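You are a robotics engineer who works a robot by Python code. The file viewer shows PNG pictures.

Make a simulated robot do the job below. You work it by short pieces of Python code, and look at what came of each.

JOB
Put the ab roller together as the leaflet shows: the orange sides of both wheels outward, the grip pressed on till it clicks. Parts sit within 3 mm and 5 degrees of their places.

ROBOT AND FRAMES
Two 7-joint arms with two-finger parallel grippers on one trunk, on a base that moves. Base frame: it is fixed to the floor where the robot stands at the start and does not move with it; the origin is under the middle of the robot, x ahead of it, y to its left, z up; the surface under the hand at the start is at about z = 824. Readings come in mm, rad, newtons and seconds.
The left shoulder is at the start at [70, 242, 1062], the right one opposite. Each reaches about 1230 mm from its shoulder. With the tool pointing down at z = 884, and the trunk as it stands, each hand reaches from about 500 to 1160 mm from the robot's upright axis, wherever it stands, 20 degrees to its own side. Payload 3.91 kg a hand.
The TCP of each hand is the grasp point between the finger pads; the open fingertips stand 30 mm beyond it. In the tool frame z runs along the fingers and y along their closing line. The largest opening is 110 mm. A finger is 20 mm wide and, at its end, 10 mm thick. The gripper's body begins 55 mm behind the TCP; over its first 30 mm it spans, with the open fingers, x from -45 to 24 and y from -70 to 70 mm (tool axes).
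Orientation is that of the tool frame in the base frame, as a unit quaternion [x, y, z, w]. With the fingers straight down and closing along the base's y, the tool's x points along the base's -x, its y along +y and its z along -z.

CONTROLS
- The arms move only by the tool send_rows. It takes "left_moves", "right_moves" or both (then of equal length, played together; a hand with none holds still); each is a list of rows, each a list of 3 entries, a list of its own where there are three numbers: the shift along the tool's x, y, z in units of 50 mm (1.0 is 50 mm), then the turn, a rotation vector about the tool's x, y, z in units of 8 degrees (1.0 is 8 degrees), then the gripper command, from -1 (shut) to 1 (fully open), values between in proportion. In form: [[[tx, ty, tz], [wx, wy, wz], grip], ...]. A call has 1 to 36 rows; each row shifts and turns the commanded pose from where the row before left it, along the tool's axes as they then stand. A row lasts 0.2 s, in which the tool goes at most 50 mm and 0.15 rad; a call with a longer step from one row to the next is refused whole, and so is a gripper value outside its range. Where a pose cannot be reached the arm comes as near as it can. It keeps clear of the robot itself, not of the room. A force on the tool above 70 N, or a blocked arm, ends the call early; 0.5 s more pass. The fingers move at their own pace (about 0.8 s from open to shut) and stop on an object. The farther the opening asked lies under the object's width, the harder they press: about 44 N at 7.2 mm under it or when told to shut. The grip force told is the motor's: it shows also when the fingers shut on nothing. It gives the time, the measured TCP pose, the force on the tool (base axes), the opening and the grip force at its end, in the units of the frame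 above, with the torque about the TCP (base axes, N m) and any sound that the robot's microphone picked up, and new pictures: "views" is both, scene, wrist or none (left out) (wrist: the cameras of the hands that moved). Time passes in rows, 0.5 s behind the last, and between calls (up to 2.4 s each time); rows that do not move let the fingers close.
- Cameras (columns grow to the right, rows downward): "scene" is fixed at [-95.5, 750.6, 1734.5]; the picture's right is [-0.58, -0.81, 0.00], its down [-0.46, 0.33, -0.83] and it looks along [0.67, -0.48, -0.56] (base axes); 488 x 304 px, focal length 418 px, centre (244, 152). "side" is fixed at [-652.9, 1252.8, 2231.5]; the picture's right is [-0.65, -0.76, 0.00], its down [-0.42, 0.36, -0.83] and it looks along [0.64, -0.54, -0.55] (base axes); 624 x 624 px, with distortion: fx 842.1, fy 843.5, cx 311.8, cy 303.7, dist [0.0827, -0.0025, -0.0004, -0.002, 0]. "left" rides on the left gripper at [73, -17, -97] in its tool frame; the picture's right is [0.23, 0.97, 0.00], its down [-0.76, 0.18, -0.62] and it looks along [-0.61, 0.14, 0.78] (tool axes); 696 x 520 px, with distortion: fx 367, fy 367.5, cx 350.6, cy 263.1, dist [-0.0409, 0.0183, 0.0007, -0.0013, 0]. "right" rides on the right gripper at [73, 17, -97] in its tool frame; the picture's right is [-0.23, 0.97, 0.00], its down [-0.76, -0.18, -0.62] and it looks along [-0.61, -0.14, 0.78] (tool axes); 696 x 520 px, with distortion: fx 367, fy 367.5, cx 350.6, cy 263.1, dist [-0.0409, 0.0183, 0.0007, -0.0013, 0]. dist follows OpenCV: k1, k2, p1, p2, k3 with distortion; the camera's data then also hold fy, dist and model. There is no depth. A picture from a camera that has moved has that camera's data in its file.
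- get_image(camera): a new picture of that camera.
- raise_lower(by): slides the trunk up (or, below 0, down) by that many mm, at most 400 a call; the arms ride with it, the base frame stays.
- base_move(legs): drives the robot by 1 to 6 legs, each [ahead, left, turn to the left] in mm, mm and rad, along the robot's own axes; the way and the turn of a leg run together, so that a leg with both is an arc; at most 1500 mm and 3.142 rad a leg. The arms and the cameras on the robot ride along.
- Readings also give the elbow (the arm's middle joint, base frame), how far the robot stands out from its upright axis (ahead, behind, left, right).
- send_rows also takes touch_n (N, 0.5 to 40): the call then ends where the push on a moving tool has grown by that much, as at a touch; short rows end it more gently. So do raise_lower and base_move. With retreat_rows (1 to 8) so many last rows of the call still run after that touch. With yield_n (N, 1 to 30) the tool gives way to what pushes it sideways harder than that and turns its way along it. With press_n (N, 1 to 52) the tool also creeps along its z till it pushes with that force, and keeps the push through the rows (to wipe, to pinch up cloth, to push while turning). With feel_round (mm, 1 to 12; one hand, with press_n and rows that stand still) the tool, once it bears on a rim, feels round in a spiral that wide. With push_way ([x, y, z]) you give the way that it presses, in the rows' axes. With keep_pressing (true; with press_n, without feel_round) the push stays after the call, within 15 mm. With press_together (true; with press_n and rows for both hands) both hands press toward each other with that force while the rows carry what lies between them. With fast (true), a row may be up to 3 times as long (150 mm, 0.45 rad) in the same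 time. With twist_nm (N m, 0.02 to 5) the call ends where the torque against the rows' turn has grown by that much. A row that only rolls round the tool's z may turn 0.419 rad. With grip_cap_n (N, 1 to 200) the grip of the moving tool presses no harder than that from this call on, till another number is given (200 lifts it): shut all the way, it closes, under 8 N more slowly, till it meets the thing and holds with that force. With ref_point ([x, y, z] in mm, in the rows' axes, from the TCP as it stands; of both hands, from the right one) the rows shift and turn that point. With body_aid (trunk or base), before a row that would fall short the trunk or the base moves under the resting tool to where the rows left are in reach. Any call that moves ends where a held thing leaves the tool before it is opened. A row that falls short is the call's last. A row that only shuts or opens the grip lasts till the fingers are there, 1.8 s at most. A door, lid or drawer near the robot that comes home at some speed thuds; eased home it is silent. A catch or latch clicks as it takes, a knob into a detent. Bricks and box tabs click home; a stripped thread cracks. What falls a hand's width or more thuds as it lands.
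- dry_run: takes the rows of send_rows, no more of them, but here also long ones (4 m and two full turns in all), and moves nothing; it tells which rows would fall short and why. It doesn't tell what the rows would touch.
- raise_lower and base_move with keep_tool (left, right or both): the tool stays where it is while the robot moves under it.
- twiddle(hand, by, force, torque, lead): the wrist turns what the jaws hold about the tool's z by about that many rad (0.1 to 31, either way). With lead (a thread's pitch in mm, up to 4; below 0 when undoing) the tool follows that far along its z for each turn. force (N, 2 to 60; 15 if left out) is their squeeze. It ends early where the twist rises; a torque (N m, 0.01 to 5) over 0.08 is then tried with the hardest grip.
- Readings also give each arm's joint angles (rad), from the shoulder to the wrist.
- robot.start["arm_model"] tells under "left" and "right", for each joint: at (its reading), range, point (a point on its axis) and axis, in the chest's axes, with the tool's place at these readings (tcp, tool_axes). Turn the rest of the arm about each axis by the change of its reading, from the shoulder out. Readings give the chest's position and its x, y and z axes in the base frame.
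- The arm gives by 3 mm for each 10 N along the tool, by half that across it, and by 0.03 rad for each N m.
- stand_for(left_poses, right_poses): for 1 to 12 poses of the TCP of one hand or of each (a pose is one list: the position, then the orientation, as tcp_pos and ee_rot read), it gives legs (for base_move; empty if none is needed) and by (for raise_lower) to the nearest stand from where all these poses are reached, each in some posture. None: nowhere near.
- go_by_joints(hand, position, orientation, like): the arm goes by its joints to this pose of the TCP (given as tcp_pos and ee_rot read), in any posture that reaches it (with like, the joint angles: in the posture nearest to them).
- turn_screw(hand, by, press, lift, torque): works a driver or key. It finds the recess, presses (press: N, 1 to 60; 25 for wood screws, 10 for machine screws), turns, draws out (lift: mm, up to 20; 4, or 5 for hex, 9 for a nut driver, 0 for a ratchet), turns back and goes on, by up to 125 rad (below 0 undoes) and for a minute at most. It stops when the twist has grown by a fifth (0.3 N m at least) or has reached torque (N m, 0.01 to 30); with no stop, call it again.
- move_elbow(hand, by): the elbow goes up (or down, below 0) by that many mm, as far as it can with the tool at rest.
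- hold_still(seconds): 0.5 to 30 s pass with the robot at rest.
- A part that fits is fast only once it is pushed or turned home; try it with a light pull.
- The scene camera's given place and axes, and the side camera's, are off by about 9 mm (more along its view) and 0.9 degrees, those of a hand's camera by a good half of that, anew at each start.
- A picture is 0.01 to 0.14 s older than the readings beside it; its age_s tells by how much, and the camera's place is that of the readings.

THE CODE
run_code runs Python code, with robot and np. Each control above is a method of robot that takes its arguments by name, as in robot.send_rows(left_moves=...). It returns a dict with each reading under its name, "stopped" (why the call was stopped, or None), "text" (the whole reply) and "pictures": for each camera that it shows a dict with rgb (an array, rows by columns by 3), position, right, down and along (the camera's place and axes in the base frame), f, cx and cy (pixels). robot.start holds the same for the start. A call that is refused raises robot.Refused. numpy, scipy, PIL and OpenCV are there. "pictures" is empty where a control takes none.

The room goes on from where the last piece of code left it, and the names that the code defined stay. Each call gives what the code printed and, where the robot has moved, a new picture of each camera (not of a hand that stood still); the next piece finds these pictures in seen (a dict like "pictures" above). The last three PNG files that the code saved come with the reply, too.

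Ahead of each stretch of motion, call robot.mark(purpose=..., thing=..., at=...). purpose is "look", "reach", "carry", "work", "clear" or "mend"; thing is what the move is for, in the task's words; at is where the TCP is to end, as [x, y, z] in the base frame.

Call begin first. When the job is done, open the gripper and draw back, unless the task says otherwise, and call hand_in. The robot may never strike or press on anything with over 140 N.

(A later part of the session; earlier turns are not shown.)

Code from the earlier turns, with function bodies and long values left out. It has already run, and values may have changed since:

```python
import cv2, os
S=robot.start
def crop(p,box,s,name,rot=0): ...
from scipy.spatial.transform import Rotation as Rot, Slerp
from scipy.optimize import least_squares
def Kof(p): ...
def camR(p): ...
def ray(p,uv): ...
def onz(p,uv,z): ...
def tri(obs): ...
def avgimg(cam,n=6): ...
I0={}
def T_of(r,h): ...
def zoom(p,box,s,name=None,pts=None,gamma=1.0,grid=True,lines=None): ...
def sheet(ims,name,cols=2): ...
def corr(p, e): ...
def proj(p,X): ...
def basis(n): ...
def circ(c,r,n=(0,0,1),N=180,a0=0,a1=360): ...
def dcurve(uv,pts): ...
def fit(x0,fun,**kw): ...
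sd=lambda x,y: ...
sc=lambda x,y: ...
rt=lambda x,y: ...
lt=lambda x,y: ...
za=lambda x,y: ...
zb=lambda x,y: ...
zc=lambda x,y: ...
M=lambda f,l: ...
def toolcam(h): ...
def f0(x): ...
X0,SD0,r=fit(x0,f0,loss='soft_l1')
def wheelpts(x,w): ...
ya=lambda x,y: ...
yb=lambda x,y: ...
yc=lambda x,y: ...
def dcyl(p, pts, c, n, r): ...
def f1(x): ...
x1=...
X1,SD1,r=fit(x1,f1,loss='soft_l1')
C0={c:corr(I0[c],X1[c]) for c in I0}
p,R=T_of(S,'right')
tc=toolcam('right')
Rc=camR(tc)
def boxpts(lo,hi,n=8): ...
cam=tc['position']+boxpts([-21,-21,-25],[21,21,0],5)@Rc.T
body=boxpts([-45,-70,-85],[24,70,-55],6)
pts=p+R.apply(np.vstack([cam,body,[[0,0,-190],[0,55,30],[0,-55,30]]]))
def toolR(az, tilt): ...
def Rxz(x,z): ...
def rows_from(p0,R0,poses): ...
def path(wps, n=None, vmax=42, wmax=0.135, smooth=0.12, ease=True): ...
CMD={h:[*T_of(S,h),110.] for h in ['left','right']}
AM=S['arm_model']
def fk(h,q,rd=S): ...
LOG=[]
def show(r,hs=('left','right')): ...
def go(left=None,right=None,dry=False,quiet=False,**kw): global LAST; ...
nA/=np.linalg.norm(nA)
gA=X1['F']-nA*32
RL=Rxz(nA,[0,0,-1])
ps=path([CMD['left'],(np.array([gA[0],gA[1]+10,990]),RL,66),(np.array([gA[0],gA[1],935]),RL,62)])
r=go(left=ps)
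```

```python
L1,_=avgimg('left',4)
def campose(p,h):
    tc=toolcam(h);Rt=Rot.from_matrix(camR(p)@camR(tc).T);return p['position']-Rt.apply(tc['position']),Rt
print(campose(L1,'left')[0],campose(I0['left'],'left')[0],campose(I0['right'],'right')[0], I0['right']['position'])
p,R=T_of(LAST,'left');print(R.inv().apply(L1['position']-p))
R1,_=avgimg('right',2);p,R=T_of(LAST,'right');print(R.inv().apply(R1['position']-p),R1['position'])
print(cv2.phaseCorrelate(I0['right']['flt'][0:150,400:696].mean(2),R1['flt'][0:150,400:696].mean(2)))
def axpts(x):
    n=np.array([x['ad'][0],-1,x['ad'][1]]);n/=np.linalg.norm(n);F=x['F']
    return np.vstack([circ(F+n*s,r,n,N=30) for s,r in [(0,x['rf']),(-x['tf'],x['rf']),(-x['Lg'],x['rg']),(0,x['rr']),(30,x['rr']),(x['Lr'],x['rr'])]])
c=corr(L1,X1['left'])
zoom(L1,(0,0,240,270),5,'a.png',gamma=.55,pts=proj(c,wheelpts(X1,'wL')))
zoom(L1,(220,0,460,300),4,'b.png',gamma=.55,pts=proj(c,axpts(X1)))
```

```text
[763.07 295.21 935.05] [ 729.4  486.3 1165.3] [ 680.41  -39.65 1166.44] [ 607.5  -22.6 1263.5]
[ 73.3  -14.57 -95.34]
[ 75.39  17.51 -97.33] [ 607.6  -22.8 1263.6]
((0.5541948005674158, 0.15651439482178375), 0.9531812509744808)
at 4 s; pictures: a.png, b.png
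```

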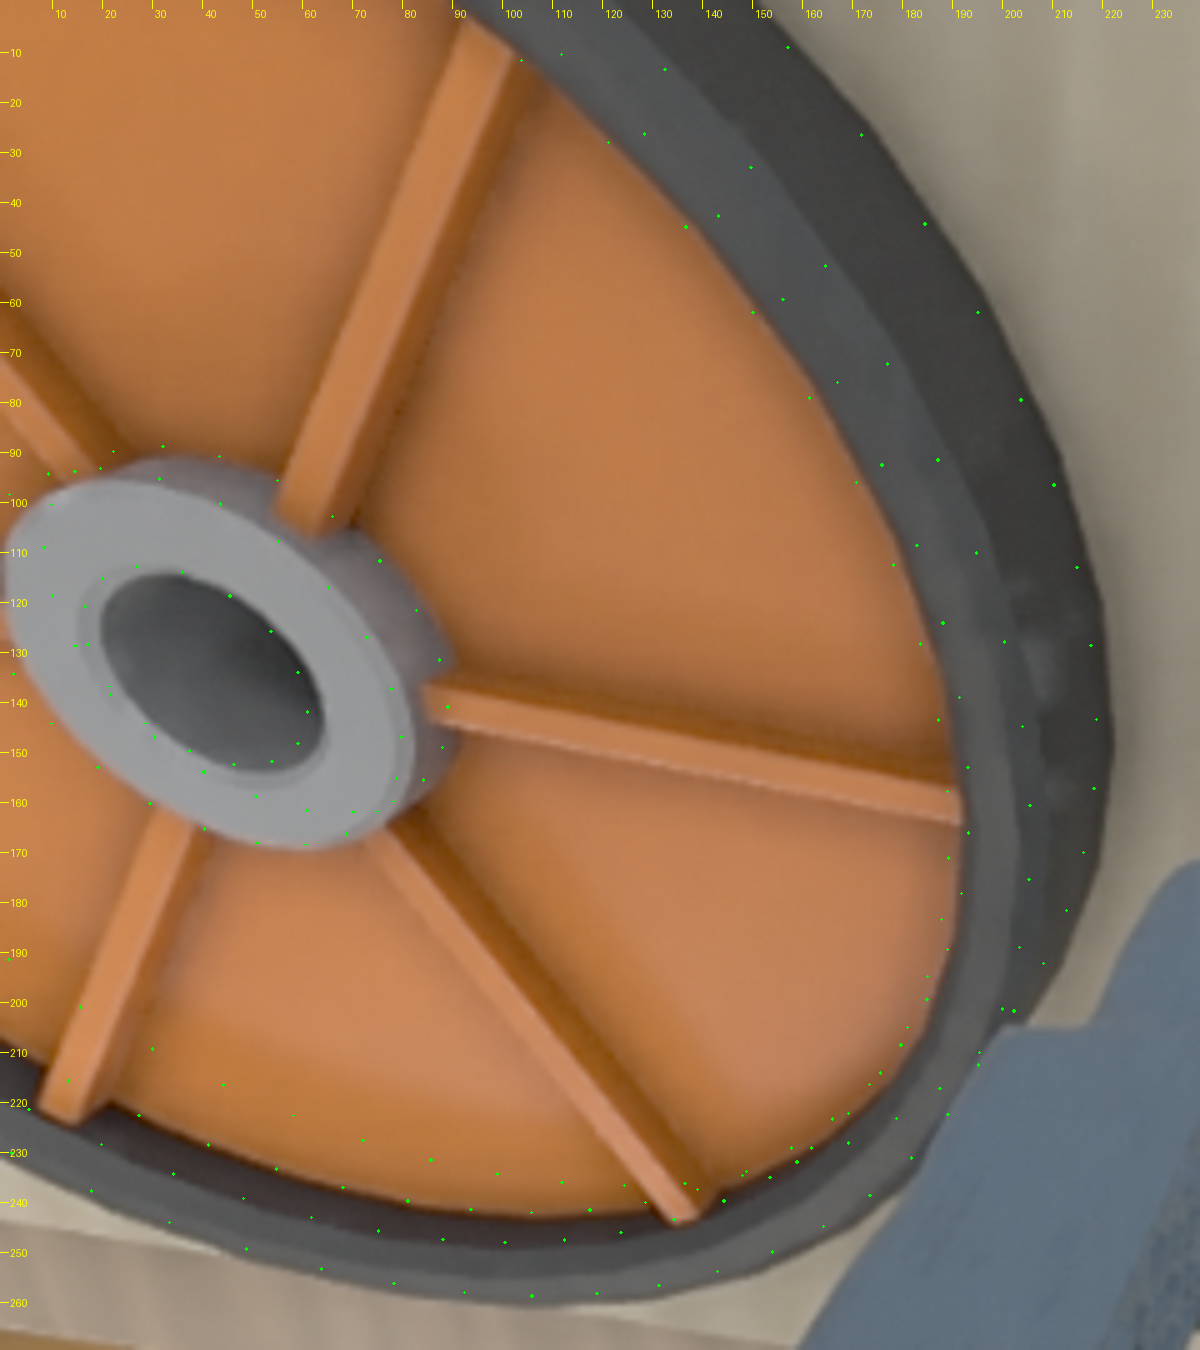

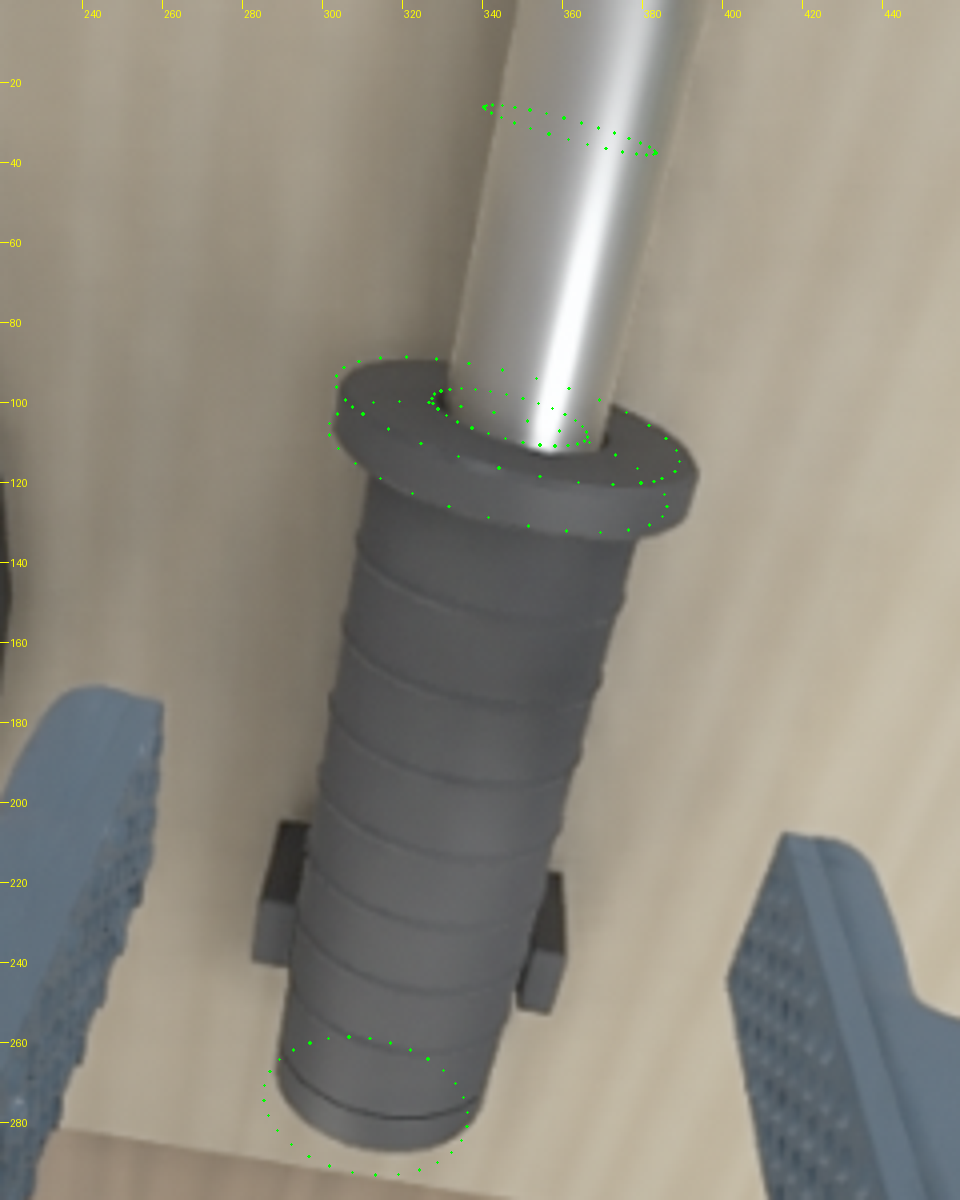

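```python
from scipy.ndimage import map_coordinates, gaussian_filter, gaussian_filter1d
def samp(p,xy):
    a=p['flt'] if 'flt' in p else p['rgb'].astype(float)
    return np.stack([map_coordinates(a[...,k],[xy[...,1],xy[...,0]],order=1,mode='nearest') for k in range(3)],-1)
def edge1(p,uv,nrm,w=1.6,L=2.):
    t=np.array([-nrm[1],nrm[0]]);s=np.arange(-w-2,w+2.01,.1);l=np.arange(-L,L+.1,.5)
    v=samp(p,np.array(uv)+s[:,None,None]*nrm+l[None,:,None]*t).mean(1)
    g=np.linalg.norm(gaussian_filter1d(v,5,axis=0,order=1),axis=1)*10
    g[np.abs(s)>w]=0;i=np.argmax(g);return np.array(uv)+s[i]*nrm,g[i],abs(s[i])<w-.11
def snap(p,pts,w=1.6):
    o=[]
    for uv in pts:
        b=max((edge1(p,uv,np.array([np.cos(a),np.sin(a)]),w) for a in np.radians(np.arange(0,180,12))),key=lambda e:e[1])
        o.append(b[0] if b[2] else uv)
    return np.array(o)
def Z(box,s): return lambda x,y:(box[0]+x/s-.5,box[1]+y/s-.5)
a5=Z((0,0),5);b4=Z((220,0),4)
sn=lambda f,l:snap(L1,M(f,l))
E1=[('ri','zt',sn(a5,[(600,137),(700,238),(800,368),(890,535),(945,690),(955,900),(880,1088),(500,1249),(300,1222)])),
('ro','zt',sn(a5,[(700,88),(850,298),(950,505),(1015,800),(800,1240),(550,1306),(300,1270),(100,1205)])),
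('ro','zb',sn(a5,[(800,45),(950,245),(1060,455),(1113,720),(1090,900)])),
('ri','zw',sn(a5,[(200,1137),(400,1200),(560,1217)])),
('rh','zh',sn(a5,[(120,478),(250,522),(380,660),(415,750),(300,850),(130,790),(30,670),(4,570)])),
('rb','zh',sn(a5,[(170,574),(270,618),(325,715),(260,773),(150,722),(100,635)])),
('rh','zw',sn(a5,[(190,457),(410,577),(440,630)]))]
A1=dict(f0=sn(b4,[(400,360),(345,378),(660,428),(690,455)]),f1=sn(b4,[(670,527),(560,538),(345,455)]),butt=sn(b4,[(390,1151),(320,1130),(450,1138)]),
 g=sn(b4,[(350,585),(336,665),(324,740),(615,620),(590,720),(570,795),(284,1020),(500,1045)]),r=sn(b4,[(505,50),(480,190),(456,325),(695,50),(660,190),(622,345)]))
def f2(x):
    res=f1(x);c=corr(L1,x['left']+x['e1']);res.append(x['e1']/[.7,.7,.7,.1,.1,.1])
    for r,z,pts in E1: res.append(dcurve(proj(c,circ([*x['wL'],x[z]],x[r])),pts)/0.4)
    n=np.array([x['ad'][0],-1,x['ad'][1]]);n/=np.linalg.norm(n);F=x['F']
    for k,s,r in [('f0',0,x['rf']),('f1',-x['tf'],x['rf']),('butt',-x['Lg'],x['rg'])]:
        res.append(dcurve(proj(c,circ(F+n*s,r,n)),A1[k])/.5)
    res.append(dcyl(c,A1['g'],F,n,x['rg'])/.5);res.append(dcyl(c,A1['r'],F,n,x['rr'])/.5)
    return res
X2,SD2,r=fit(dict(X1,e1=np.zeros(6)),f2,loss='soft_l1')
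print(r.cost,len(r.fun))
for k in X2: print(k,np.round(X2[k],3),np.round(SD2[k],2))
print(X2['ad'].tolist())
```

```text
132.49336215041814 368
left [ 6.83  1.51 -4.24  0.3  -0.21  0.09] [0.36 0.48 0.92 0.13 0.11 0.09]
right [-2.02 -1.52  0.78  0.04 -0.63 -0.47] [0.31 0.49 0.91 0.13 0.09 0.08]
side [-1.48 -0.95  2.15  0.06  0.36 -0.09] [5.05 5.3  5.63 0.13 0.13 0.2 ]
scene [ 1.68  6.07  2.98  0.05 -0.45 -0.89] [4.32 5.81 3.77 0.23 0.17 0.21]
wL [906.27 313.96] [0.8  0.52]
wR [913.13 105.  ] [0.89 0.48]
ri 70.297 0.19
ro 78.684 0.2
rh 17.924 0.08
rb 9.69 0.08
zt 857.833 1.24
zb 833.158 1.31
zw 850.789 1.27
zh 859.483 1.23
fx 9.478 0.15
fy 54.879 0.28
fz 30.087 0.5
mFR [1012.62    3.72  826.87] [2.07 0.94 1.93]
mFL [998.27 421.27 826.86] [1.95 0.98 1.95]
mNR [596.59 -11.11 826.87] [2.53 2.72 1.96]
mNL [581.15 406.07 826.87] [2.51 2.12 1.96]
ribR [983.7  106.92 856.84] [1.32 0.74 1.58]
ribL [977.68 316.36 856.33] [1.2  0.71 1.53]
leafA [816.1  -59.68 821.66] [1.85 1.04 2.97]
leafB [ 826.32 -481.12  824.78] [3.57 6.54 6.28]
leafC [1004.79  -53.41  823.76] [2.54 1.12 2.65]
ad [0.03 0.01] [0. 0.]
F [764.33 265.55 855.38] [0.62 0.46 1.11]
rf 20.971 0.21
tf 5.436 0.32
Lg 102.893 0.37
rg 16.734 0.11
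Lr 179.087 0.54
rr 9.188 0.12
G [641.35 167.62] [2.26 2.  ]
Gt 931.382 2.52
Sp [641.48  88.75 853.06] [0.99 0.66 1.72]
rs 16.492 0.59
zs 832.531 2.43
e1 [-0.01 -0.17  0.42  0.03 -0.04  0.03] [0.56 0.58 0.61 0.1  0.09 0.09]
[0.028411808795552933, 0.005942880198077385]
at 4 s; pictures: none, as the robot has not moved
```

```python
p0,R0,g0=CMD['left']
pg=p0+np.array([0.3,0.3,-68])
ps=path([CMD['left'],(pg,R0,58)],n=5)+[(pg,R0,0)]
r=go(left=ps)
```

```text
t 6.3 stopped: None
left p [765.  299.3 867.1] dp [0.09 1.22 0.1 ] dR [ 0.08  0.08 -0.24] F [0.4, -0.9, 0.3] T [-0.16, 0.02, -0.09] w 33.3 44.2
   q [1.634, 0.953, -1.656, 1.845, 1.59, -1.525, 2.487] elbow [410.7, 661.2, 1078.7]
right p [ 682.5  -40.5 1166.1] dp [-0.1 -0.3  0.1] dR [0. 0. 0.] F [0.7, -0.1, -0.1] T [-0.04, -0.01, -0.01] w 109.9 0.1
   q [1.693, 0.506, -1.143, 1.817, -1.335, 2.011, -1.756] elbow [557.2, -475.3, 1135.3]
    ["left joints allow a turn about the tool's z of: [5.411, -0.524]"] [9.9, 0.9, 1065.4]
at 6 s; pictures: scene, left, side
```

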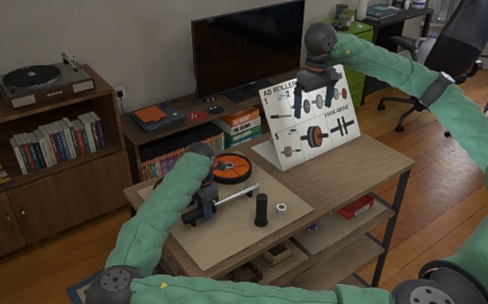

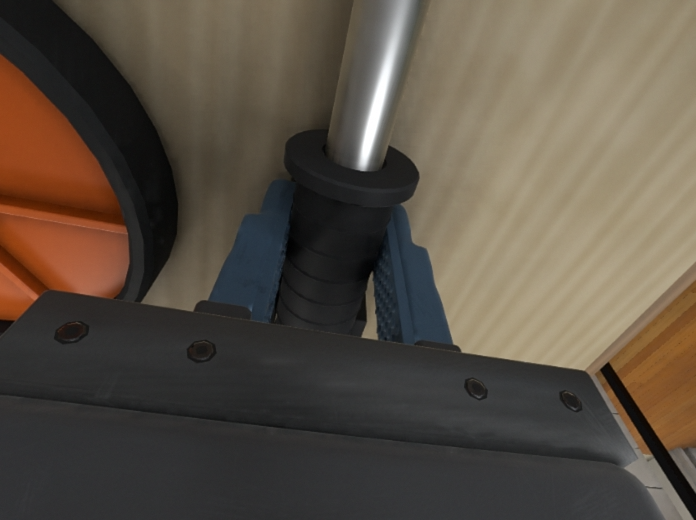

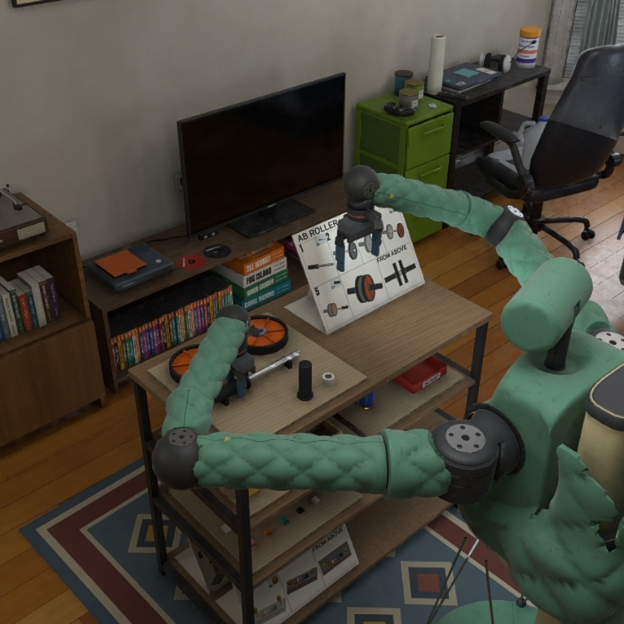

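```python
L2,_=avgimg('left',3)
pc,Rc_=campose(L2,'left');print(pc-CMD['left'][0],np.degrees((Rc_*CMD['left'][1].inv()).as_rotvec()))
print(fk('left',LAST['left_joint angles'],LAST)[0]-CMD['left'][0])
def iktrack(h,poses,q0=None,rd=None,pr=4):
    rd=rd or LAST;q=np.array(q0 if q0 is not None else rd[h+'_joint angles']);rg=np.array(AM[h]['range'])
    for i,(p,R,g) in enumerate(poses):
        qp=np.clip(q,rg[:,0]+1e-3,rg[:,1]-1e-3)
        def f(q):
            a,b,_=fk(h,q,rd);return np.r_[(a-p)/100,(b*R.inv()).as_rotvec()*2,(q-qp)*.03]
        s=least_squares(f,qp,bounds=(rg[:,0],rg[:,1]),max_nfev=15);q=s.x
        if i%pr==0 or i==len(poses)-1: print(i,q,'err',round(np.linalg.norm(s.fun[:6]),3),'elbow',fk(h,q,rd)[2][3].round())
    return q
RU=Rxz([0,0,1],nA)
pU=np.array([700.,320,1060])
pl=path([CMD['left'],(CMD['left'][0]+[0,0,70],RL,0),(pU,RU,0)])
iktrack('left',pl)
CORN=np.array([-10,0,30.])
Rw=toolR(1.5,58);cw=np.array([913.1+1,105,851.5]);pw=cw-Rw.apply(CORN)
pr_=path([CMD['right'],(np.array([750,20,1080.]),toolR(90,30),80),(pw+[-20,0,70],Rw,56),(pw,Rw,56)])
q=iktrack('right',pr_)
for az in (50,70):
    Rf=Rot.from_rotvec(np.pi*np.array([np.cos(np.radians(az)),np.sin(np.radians(az)),0]))*toolR(az,58)
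    Rm=Rot.from_rotvec(-np.pi/2*np.array([np.cos(np.radians(az/2)),np.sin(np.radians(az/2)),0]))*toolR(az/2,90)
    cf=np.array([700,308,1060+31+179+25]);pf=cf-Rf.apply(CORN)
    print(az,pf)
    pp=path([(pw,Rw,0),(pw+[0,0,110],Rw,0),(np.array([800,120,1170]),Rm,0),(pf+[20,-70,20],Rf,0),(pf,Rf,0)])
    q2=iktrack('right',pp,q)
    iktrack('right',path([(pf,Rf,0),(pf-[0,0,190],Rf,0)]),q2)
```

```text
[-0.99  0.01 -0.03] [ 0.2   0.04 -0.26]
[-7.05 -0.75  3.35]
0 [ 1.64  0.94 -1.65  1.82  1.61 -1.54  2.48] err 0.0 elbow [ 417.  658. 1085.]
4 [ 1.65  1.03 -1.53  1.83  1.84 -1.45  2.4 ] err 0.0 elbow [ 378.  687. 1089.]
8 [ 1.53  1.16 -1.38  1.84  2.22 -1.21  2.2 ] err 0.0 elbow [ 318.  724. 1059.]
12 [ 1.34  1.25 -1.24  1.85  2.7  -1.02  1.9 ] err 0.0 elbow [ 273.  743. 1027.]
15 [ 0.97  1.22 -0.84  1.87  2.86 -0.99  1.82] err 0.0 elbow [260. 740. 963.]
0 [ 1.69  0.5  -1.15  1.78 -1.33  2.   -1.73] err 0.0 elbow [ 557. -471. 1134.]
4 [ 1.64  0.5  -1.16  1.74 -1.28  1.87 -1.3 ] err 0.0 elbow [ 559. -473. 1111.]
8 [ 1.59  0.52 -1.16  1.73 -1.28  1.68 -0.84] err 0.0 elbow [ 557. -483. 1084.]
12 [ 1.53  0.55 -1.17  1.76 -1.39  1.45 -0.38] err 0.0 elbow [ 551. -495. 1057.]
16 [ 1.48  0.55 -1.22  1.84 -1.75  1.24  0.15] err 0.0 elbow [ 550. -496. 1033.]
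20 [ 1.42  0.47 -1.27  1.86 -2.28  1.26  0.75] err 0.0 elbow [ 564. -458.  995.]
24 [ 1.33  0.34 -1.32  1.76 -2.69  1.43  1.2 ] err 0.0 elbow [ 580. -391.  948.]
27 [ 1.27  0.31 -1.36  1.68 -2.81  1.42  1.3 ] err 0.0 elbow [ 577. -371.  915.]
50 [ 687.05  292.57 1270.62]
0 [ 1.29  0.3  -1.35  1.68 -2.8   1.43  1.29] err 0.0 elbow [ 579. -371.  922.]
4 [ 1.43  0.32 -1.38  1.74 -2.77  1.48  1.11] err 0.0 elbow [ 592. -376.  995.]
8 [ 1.58  0.35 -1.5   1.83 -2.83  1.43  0.83] err 0.0 elbow [ 591. -396. 1071.]
12 [ 1.88  0.39 -1.78  1.92 -2.86  1.25  0.65] err 0.0 elbow [ 564. -414. 1209.]
16 [ 2.49  0.09 -2.39  1.97 -2.86  1.02  0.95] err 0.107 elbow [ 421. -269. 1475.]
20 [ 2.71 -0.19 -2.57  1.98 -2.86  1.12  0.9 ] err 0.281 elbow [ 318. -123. 1529.]
24 [ 2.78 -0.3  -2.57  1.98 -2.86  1.3   0.57] err 0.448 elbow [ 278.  -63. 1529.]
28 [ 2.86 -0.4  -2.56  1.95 -2.86  1.37  0.27] err 0.633 elbow [ 235.  -14. 1525.]
31 [ 2.84 -0.4  -2.46  1.91 -2.86  1.35  0.09] err 0.637 elbow [ 244.  -11. 1520.]
0 [ 2.82 -0.4  -2.46  1.91 -2.86  1.37  0.08] err 0.647 elbow [ 253.  -11. 1516.]
4 [ 2.59 -0.4  -2.42  1.95 -2.86  1.53 -0.05] err 0.808 elbow [ 349.  -10. 1464.]
6 [ 2.52 -0.4  -2.42  1.95 -2.86  1.57 -0.08] err 0.874 elbow [ 377.  -10. 1443.]
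70 [ 693.11  289.07 1270.62]
0 [ 1.29  0.3  -1.35  1.68 -2.8   1.43  1.29] err 0.0 elbow [ 579. -371.  922.]
4 [ 1.43  0.32 -1.38  1.75 -2.78  1.46  1.11] err 0.0 elbow [ 591. -381.  993.]
8 [ 1.57  0.38 -1.5   1.85 -2.86  1.35  0.84] err 0.0 elbow [ 587. -408. 1065.]
12 [ 2.26  0.24 -2.24  1.93 -2.86  1.01  1.17] err 0.038 elbow [ 495. -345. 1384.]
16 [ 1.2   0.34 -0.94  1.96 -2.86  1.01 -0.65] err 0.186 elbow [ 564. -396.  896.]
20 [ 0.71 -0.4  -0.28  1.98 -2.86  0.98 -2.18] err 0.027 elbow [418. -22. 709.]
24 [ 0.81 -0.19 -0.46  1.95 -2.69  0.67 -2.47] err 0.0 elbow [ 475. -125.  721.]
28 [ 1.01  0.01 -0.69  1.88 -2.54  0.37 -2.7 ] err 0.0 elbow [ 544. -227.  798.]
31 [ 1.03 -0.04 -0.76  1.84 -2.59  0.32 -2.76] err 0.0 elbow [ 548. -197.  808.]
0 [ 1.02 -0.03 -0.77  1.84 -2.6   0.3  -2.76] err 0.0 elbow [ 543. -200.  800.]
4 [ 0.85  0.04 -0.87  1.85 -2.63  0.13 -2.81] err 0.0 elbow [ 494. -239.  724.]
6 [ 0.81  0.07 -0.9   1.84 -2.64  0.07 -2.83] err 0.0 elbow [ 480. -251.  707.]
at 6 s; pictures: none, as the robot has not moved
```

```python
from scipy.spatial import cKDTree
def solid(lo,hi,st=8):
    g=[np.linspace(lo[i],hi[i],max(2,int((hi[i]-lo[i])/st)+1)) for i in range(3)]
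    return np.array(np.meshgrid(*g)).reshape(3,-1).T
def cylp(a,b,r,st=10):
    a=np.array(a,float);b=np.array(b,float);L=np.linalg.norm(b-a)
    return np.vstack([circ(a+(b-a)*t,r,b-a,N=max(8,int(6.3*r/st))) for t in np.linspace(0,1,max(2,int(L/st)+1))])
def handpts(h,w):
    tc=toolcam(h)
    return np.vstack([solid([-10,w/2,-55],[10,w/2+14,30]),solid([-10,-w/2-14,-55],[10,-w/2,30]),solid([-45,-70,-100],[26,70,-55],12),
      tc['position']+solid([-17,-17,-25],[17,17,3])@camR(tc).T,cylp([0,0,-100],[0,0,-235],45)])
def disc(c,n): 
    n=np.array(n,float);return np.vstack([cylp(c-12*n,c+12*n,r) for r in (79,60,40,20)])
leaf=np.array([np.array([817,-58,824])*(1-t)+np.array([935,-32,1105])*t+[0,-y,0] for t in np.linspace(0,1,30) for y in np.linspace(0,440,40)])
OB=dict(leaf=leaf,grip=cylp([641.4,167.6,829],[641.4,167.6,933],21),spacer=cylp([641.5,88.7,829],[641.5,88.7,853],17),wR=disc(np.array([913,105,846.]),[0,0,1]),wL=disc(np.array([906,314,846.]),[0,0,1]),
 vb=np.vstack([solid([742,338,829],[788,352,857]),solid([755,120,829],[787,133,857])]),table=solid([555,-515,820],[1045,455,828],12))
def clear(seqA,obs,seqB=None):
    o={}
    for k in obs:
        t=cKDTree(OB[k]);d=[t.query(a)[0].min() for a in seqA];o[k]=(round(min(d)),int(np.argmin(d)))
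    if seqB is not None:
        d=[cKDTree(b).query(a)[0].min() for a,b in zip(seqA,seqB)];o['other']=(round(min(d)),int(np.argmin(d)))
    return o
def sweep(ps,pts): return [p+R.apply(pts) for p,R,g in ps]
axT=np.vstack([cylp([-71,0,12],[32,0,12],17),cylp([26,0,12],[32,0,12],21),cylp([32,0,12],[211,0,12],9)])
LP=np.vstack([handpts('left',33),axT])
pU=np.array([715.,335,1060])
pl=path([CMD['left'],(CMD['left'][0]+[0,0,70],RL,0),(pU,RU,0)],n=18)
Rw=toolR(62,58);hw=np.array([np.cos(np.radians(62)),np.sin(np.radians(62)),0])
cw=np.array([906.3,314,851.5])+hw*1;pw=cw-Rw.apply(CORN)
ppre=pw+[0,0,55]-hw*10
pr_=path([CMD['right'],(np.array([720,0,1140.]),toolR(100,25),75),(ppre+[-15,-40,50],Rw,56),(ppre,Rw,54)],n=27)
pl=pl+[pl[-1]]*(len(pr_)-len(pl))
print(clear(sweep(pr_,handpts('right',80)),OB,sweep(pl,LP)));print(clear(sweep(pl[3:],LP),OB))
go(left=pl,right=pr_,dry=True)
q=iktrack('right',pr_+[(pw,Rw,0)])
az=np.radians(79);axf=np.array([np.cos(az),np.sin(az),0])
Fl=lambda t:Rot.from_rotvec(axf*np.pi*t)*Rw
tip=pU+RU.apply([211,0,12])
def refpath(wps,ref,**kw):
    return [(p-R.apply(ref),R,g) for p,R,g in path(wps,**kw)]
pp=refpath([(cw,Rw,0),(cw+[0,0,130],Rw,0),(np.array([860,300,1190]),Fl(.5),0),(tip+[60,-15,65],Fl(.9),0),(tip+[0,0,35],Fl(1),0)],CORN)
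q=iktrack('right',pp,q)
pd=path([pp[-1],(pp[-1][0]-[0,0,180],pp[-1][1],0)])
iktrack('right',pd,q)
whT=Rw.inv().apply(disc(np.array([906.3,314,846]),[0,0,1])-pw)
print(clear(sweep(pp[3:],np.vstack([handpts('right',36),whT])),['leaf','grip','wR','vb'],sweep([pl[-1]]*99,LP)))
print(clear(sweep(pd,handpts('right',36)),['leaf','grip','wR','vb'],sweep([pl[-1]]*99,handpts('left',33))))
print(clear(sweep([(pw,Rw,0)],handpts('right',54)),['leaf','grip','wR','vb','table']))
go(right=pr_[2::3]+[(pw,Rw,0)]+pp[1::2]+[pp[-1]]+pd[1::2],dry=True)
```

```text
{'leaf': (94, 19), 'grip': (118, 23), 'spacer': (193, 22), 'wR': (65, 26), 'wL': (49, 26), 'vb': (83, 26), 'table': (79, 26), 'other': (79, 24)}
{'leaf': (165, 0), 'grip': (94, 0), 'spacer': (142, 0), 'wR': (111, 0), 'wL': (65, 0), 'vb': (50, 0), 'table': (77, 0)}
DRY {'left_moves': 27, 'right_moves': 27} every row is in reach
0 [ 1.69  0.5  -1.15  1.78 -1.33  2.01 -1.74] err 0.0 elbow [ 557. -471. 1136.]
4 [ 1.67  0.5  -1.15  1.74 -1.26  1.92 -1.37] err 0.0 elbow [ 558. -472. 1127.]
8 [ 1.65  0.51 -1.16  1.72 -1.22  1.8  -0.98] err 0.0 elbow [ 556. -480. 1117.]
12 [ 1.63  0.53 -1.16  1.73 -1.23  1.64 -0.61] err 0.0 elbow [ 554. -486. 1103.]
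16 [ 1.55  0.48 -1.18  1.7  -1.38  1.37 -0.33] err 0.0 elbow [ 567. -461. 1066.]
20 [ 1.45  0.36 -1.22  1.62 -1.65  1.05 -0.09] err 0.0 elbow [ 587. -400. 1011.]
24 [ 1.35  0.2  -1.26  1.46 -1.96  0.8   0.15] err 0.0 elbow [ 597. -317.  953.]
27 [ 1.27  0.14 -1.3   1.37 -2.01  0.71  0.11] err 0.0 elbow [ 590. -285.  913.]
0 [ 1.29  0.14 -1.29  1.37 -2.    0.73  0.12] err 0.0 elbow [ 592. -285.  920.]
4 [ 1.39  0.12 -1.19  1.33 -1.77  0.9   0.14] err 0.0 elbow [ 606. -272.  980.]
8 [ 1.44  0.05 -1.05  1.17 -1.45  1.13  0.25] err 0.0 elbow [ 610. -240. 1010.]
12 [ 1.46 -0.01 -0.92  1.   -1.18  1.31  0.49] err 0.0 elbow [ 610. -207. 1026.]
16 [ 1.44 -0.05 -0.82  0.95 -0.96  1.33  0.84] err 0.0 elbow [ 609. -191. 1019.]
20 [ 1.37 -0.04 -0.76  1.09 -0.79  1.15  1.27] err 0.0 elbow [ 604. -194.  980.]
24 [ 1.27 -0.02 -0.76  1.34 -0.69  0.77  1.69] err 0.0 elbow [ 595. -209.  928.]
28 [ 1.2   0.03 -0.86  1.6  -0.63  0.34  1.98] err 0.0 elbow [ 584. -234.  888.]
0 [ 1.18  0.03 -0.86  1.61 -0.63  0.35  1.97] err 0.0 elbow [ 580. -234.  877.]
4 [ 0.97  0.03 -0.84  1.63 -0.66  0.45  1.82] err 0.0 elbow [ 531. -231.  775.]
6 [ 0.91  0.02 -0.84  1.62 -0.66  0.49  1.77] err 0.0 elbow [ 513. -229.  749.]
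{'leaf': (127, 16), 'grip': (157, 0), 'wR': (95, 0), 'vb': (100, 0), 'other': (4, 20)}
{'leaf': (175, 6), 'grip': (56, 6), 'wR': (114, 6), 'vb': (84, 6), 'other': (18, 6)}
{'leaf': (145, 0), 'grip': (118, 0), 'wR': (19, 0), 'vb': (70, 0), 'table': (24, 0)}
DRY {'right_moves': 28} right hand would fall short: row 28 (row 28: the arm would meet the other arm; short by 27.0 mm and 0.0 rad; the last pose is in reach with the trunk moved by -50.0 mm; with body_aid the robot looks for a place from which the rows are in reach)
at 6 s; pictures: scene, side
```

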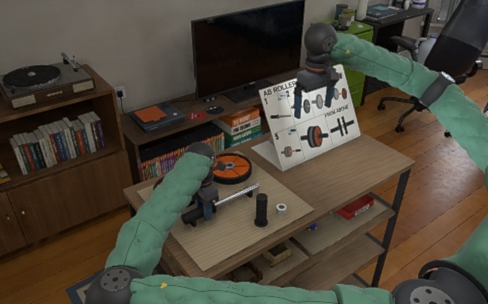

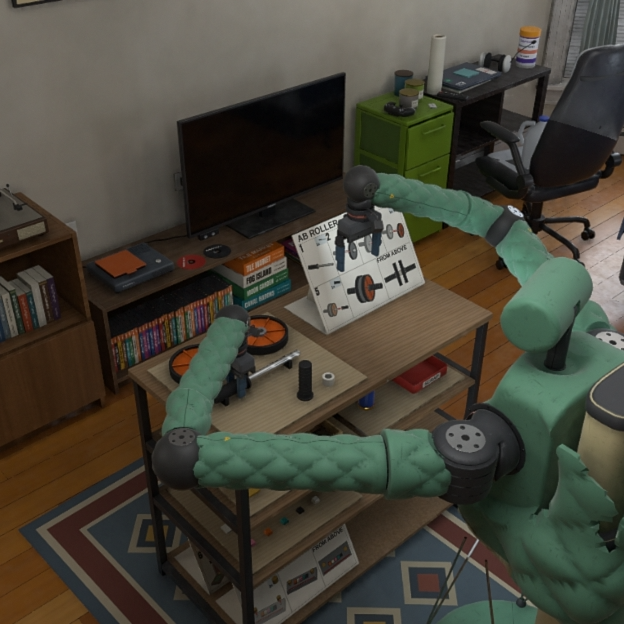

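```python
robot.mark(purpose='carry',thing='axle, upright; right hand to the first wheel',at=pU.tolist())
r=go(left=pl,right=pr_)
```

```text
t 12.9 stopped: None
left p [ 715.4  335.3 1062.4] dp [0.4 0.3 2.4] dR [-0.17  0.05  0.54] F [0.2, 0.4, -2.4] T [0.03, 0.0, 0.0] w 33.3 44.3
   q [0.991, 1.218, -0.848, 1.843, 2.864, -1.014, 1.817] elbow [263.6, 744.3, 965.7]
right p [890.4 288.1 931.1] dp [-2.22 -0.17  0.22] dR [-0.18 -0.2   0.07] F [1.0, 0.2, -0.5] T [-0.02, -0.01, 0.01] w 55.1 0.0
   q [1.562, 0.206, -1.606, 1.443, -1.843, 0.534, 0.305] elbow [606.1, -318.0, 1051.9]
    ["left joints allow a turn about the tool's z of: [5.585, -1.047]", "right joints allow a turn about the tool's z of: [3.316, -3.316]"] [9.0, 4.0, 1063.6]
at 13 s; pictures: scene, right, left, side
```

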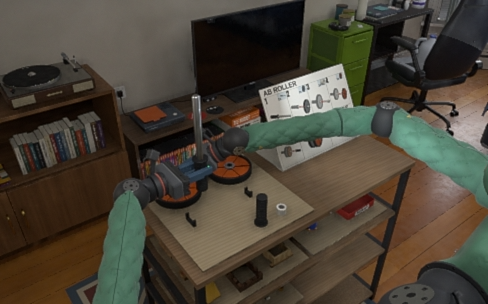

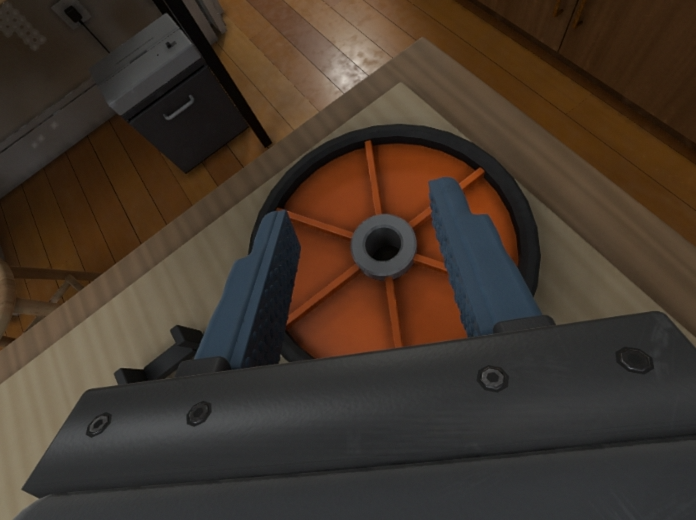

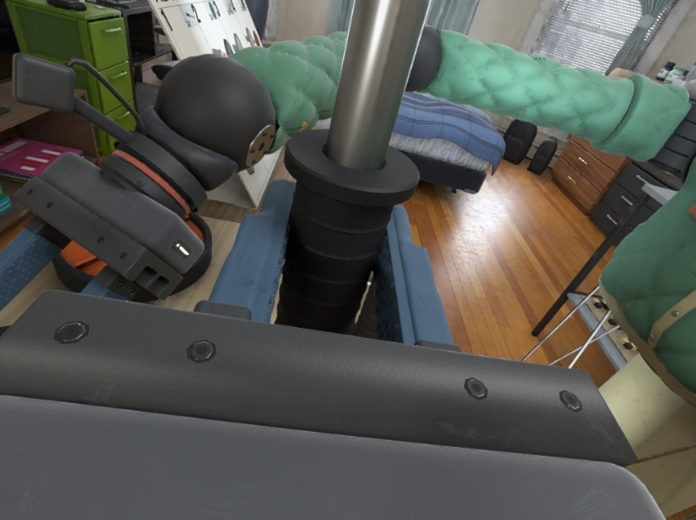

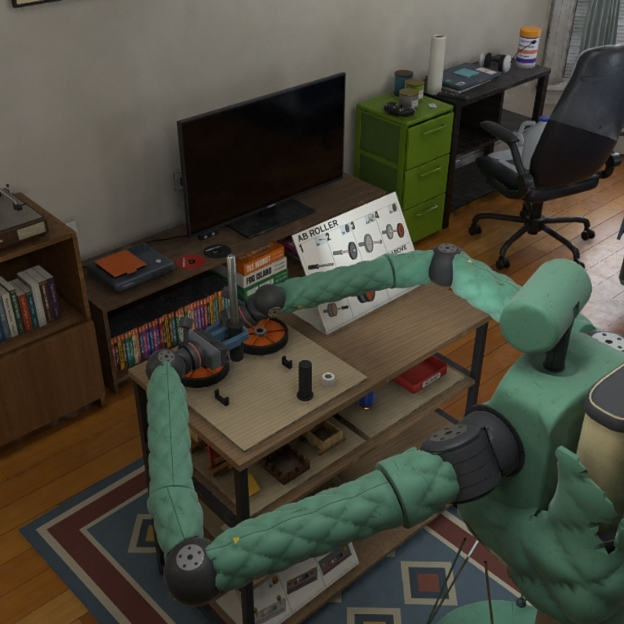

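```python
R2,_=avgimg('right',4);S2,_=avgimg('side',4);L3,_=avgimg('left',2)
pc,Rc_=campose(R2,'right');print(pc-CMD['right'][0],np.degrees((Rc_*CMD['right'][1].inv()).as_rotvec()))
pc,Rc_=campose(L3,'left');print(pc-CMD['left'][0],np.degrees((Rc_*CMD['left'][1].inv()).as_rotvec()))
c=corr(R2,X2['right'])
zoom(R2,(240,110,550,370),4.5,'a.png',gamma=.55,pts=proj(c,wheelpts(X2,'wL')))
zoom(S2,(285,185,425,285),8,'b.png',gamma=.9,grid=False)
pr0,Rr0=campose(R2,'right')
tc=toolcam('right')
pts=pr0+Rr0.apply(np.vstack([tc['position']+boxpts([-17,-17,-25],[17,17,3],5)@camR(tc).T,boxpts([-45,-70,-85],[24,70,-55],10)]))
zoom(L3,(0,30,300,320),4,'c.png',gamma=.6,pts=proj(corr(L3,X2['left']),pts))
```

```text
[-1.83 -1.98  0.99] [-0.04 -0.09  0.06]
[-0.14  0.09  0.14] [-0.02  0.04  0.13]
at 13 s; pictures: a.png, b.png, c.png
```

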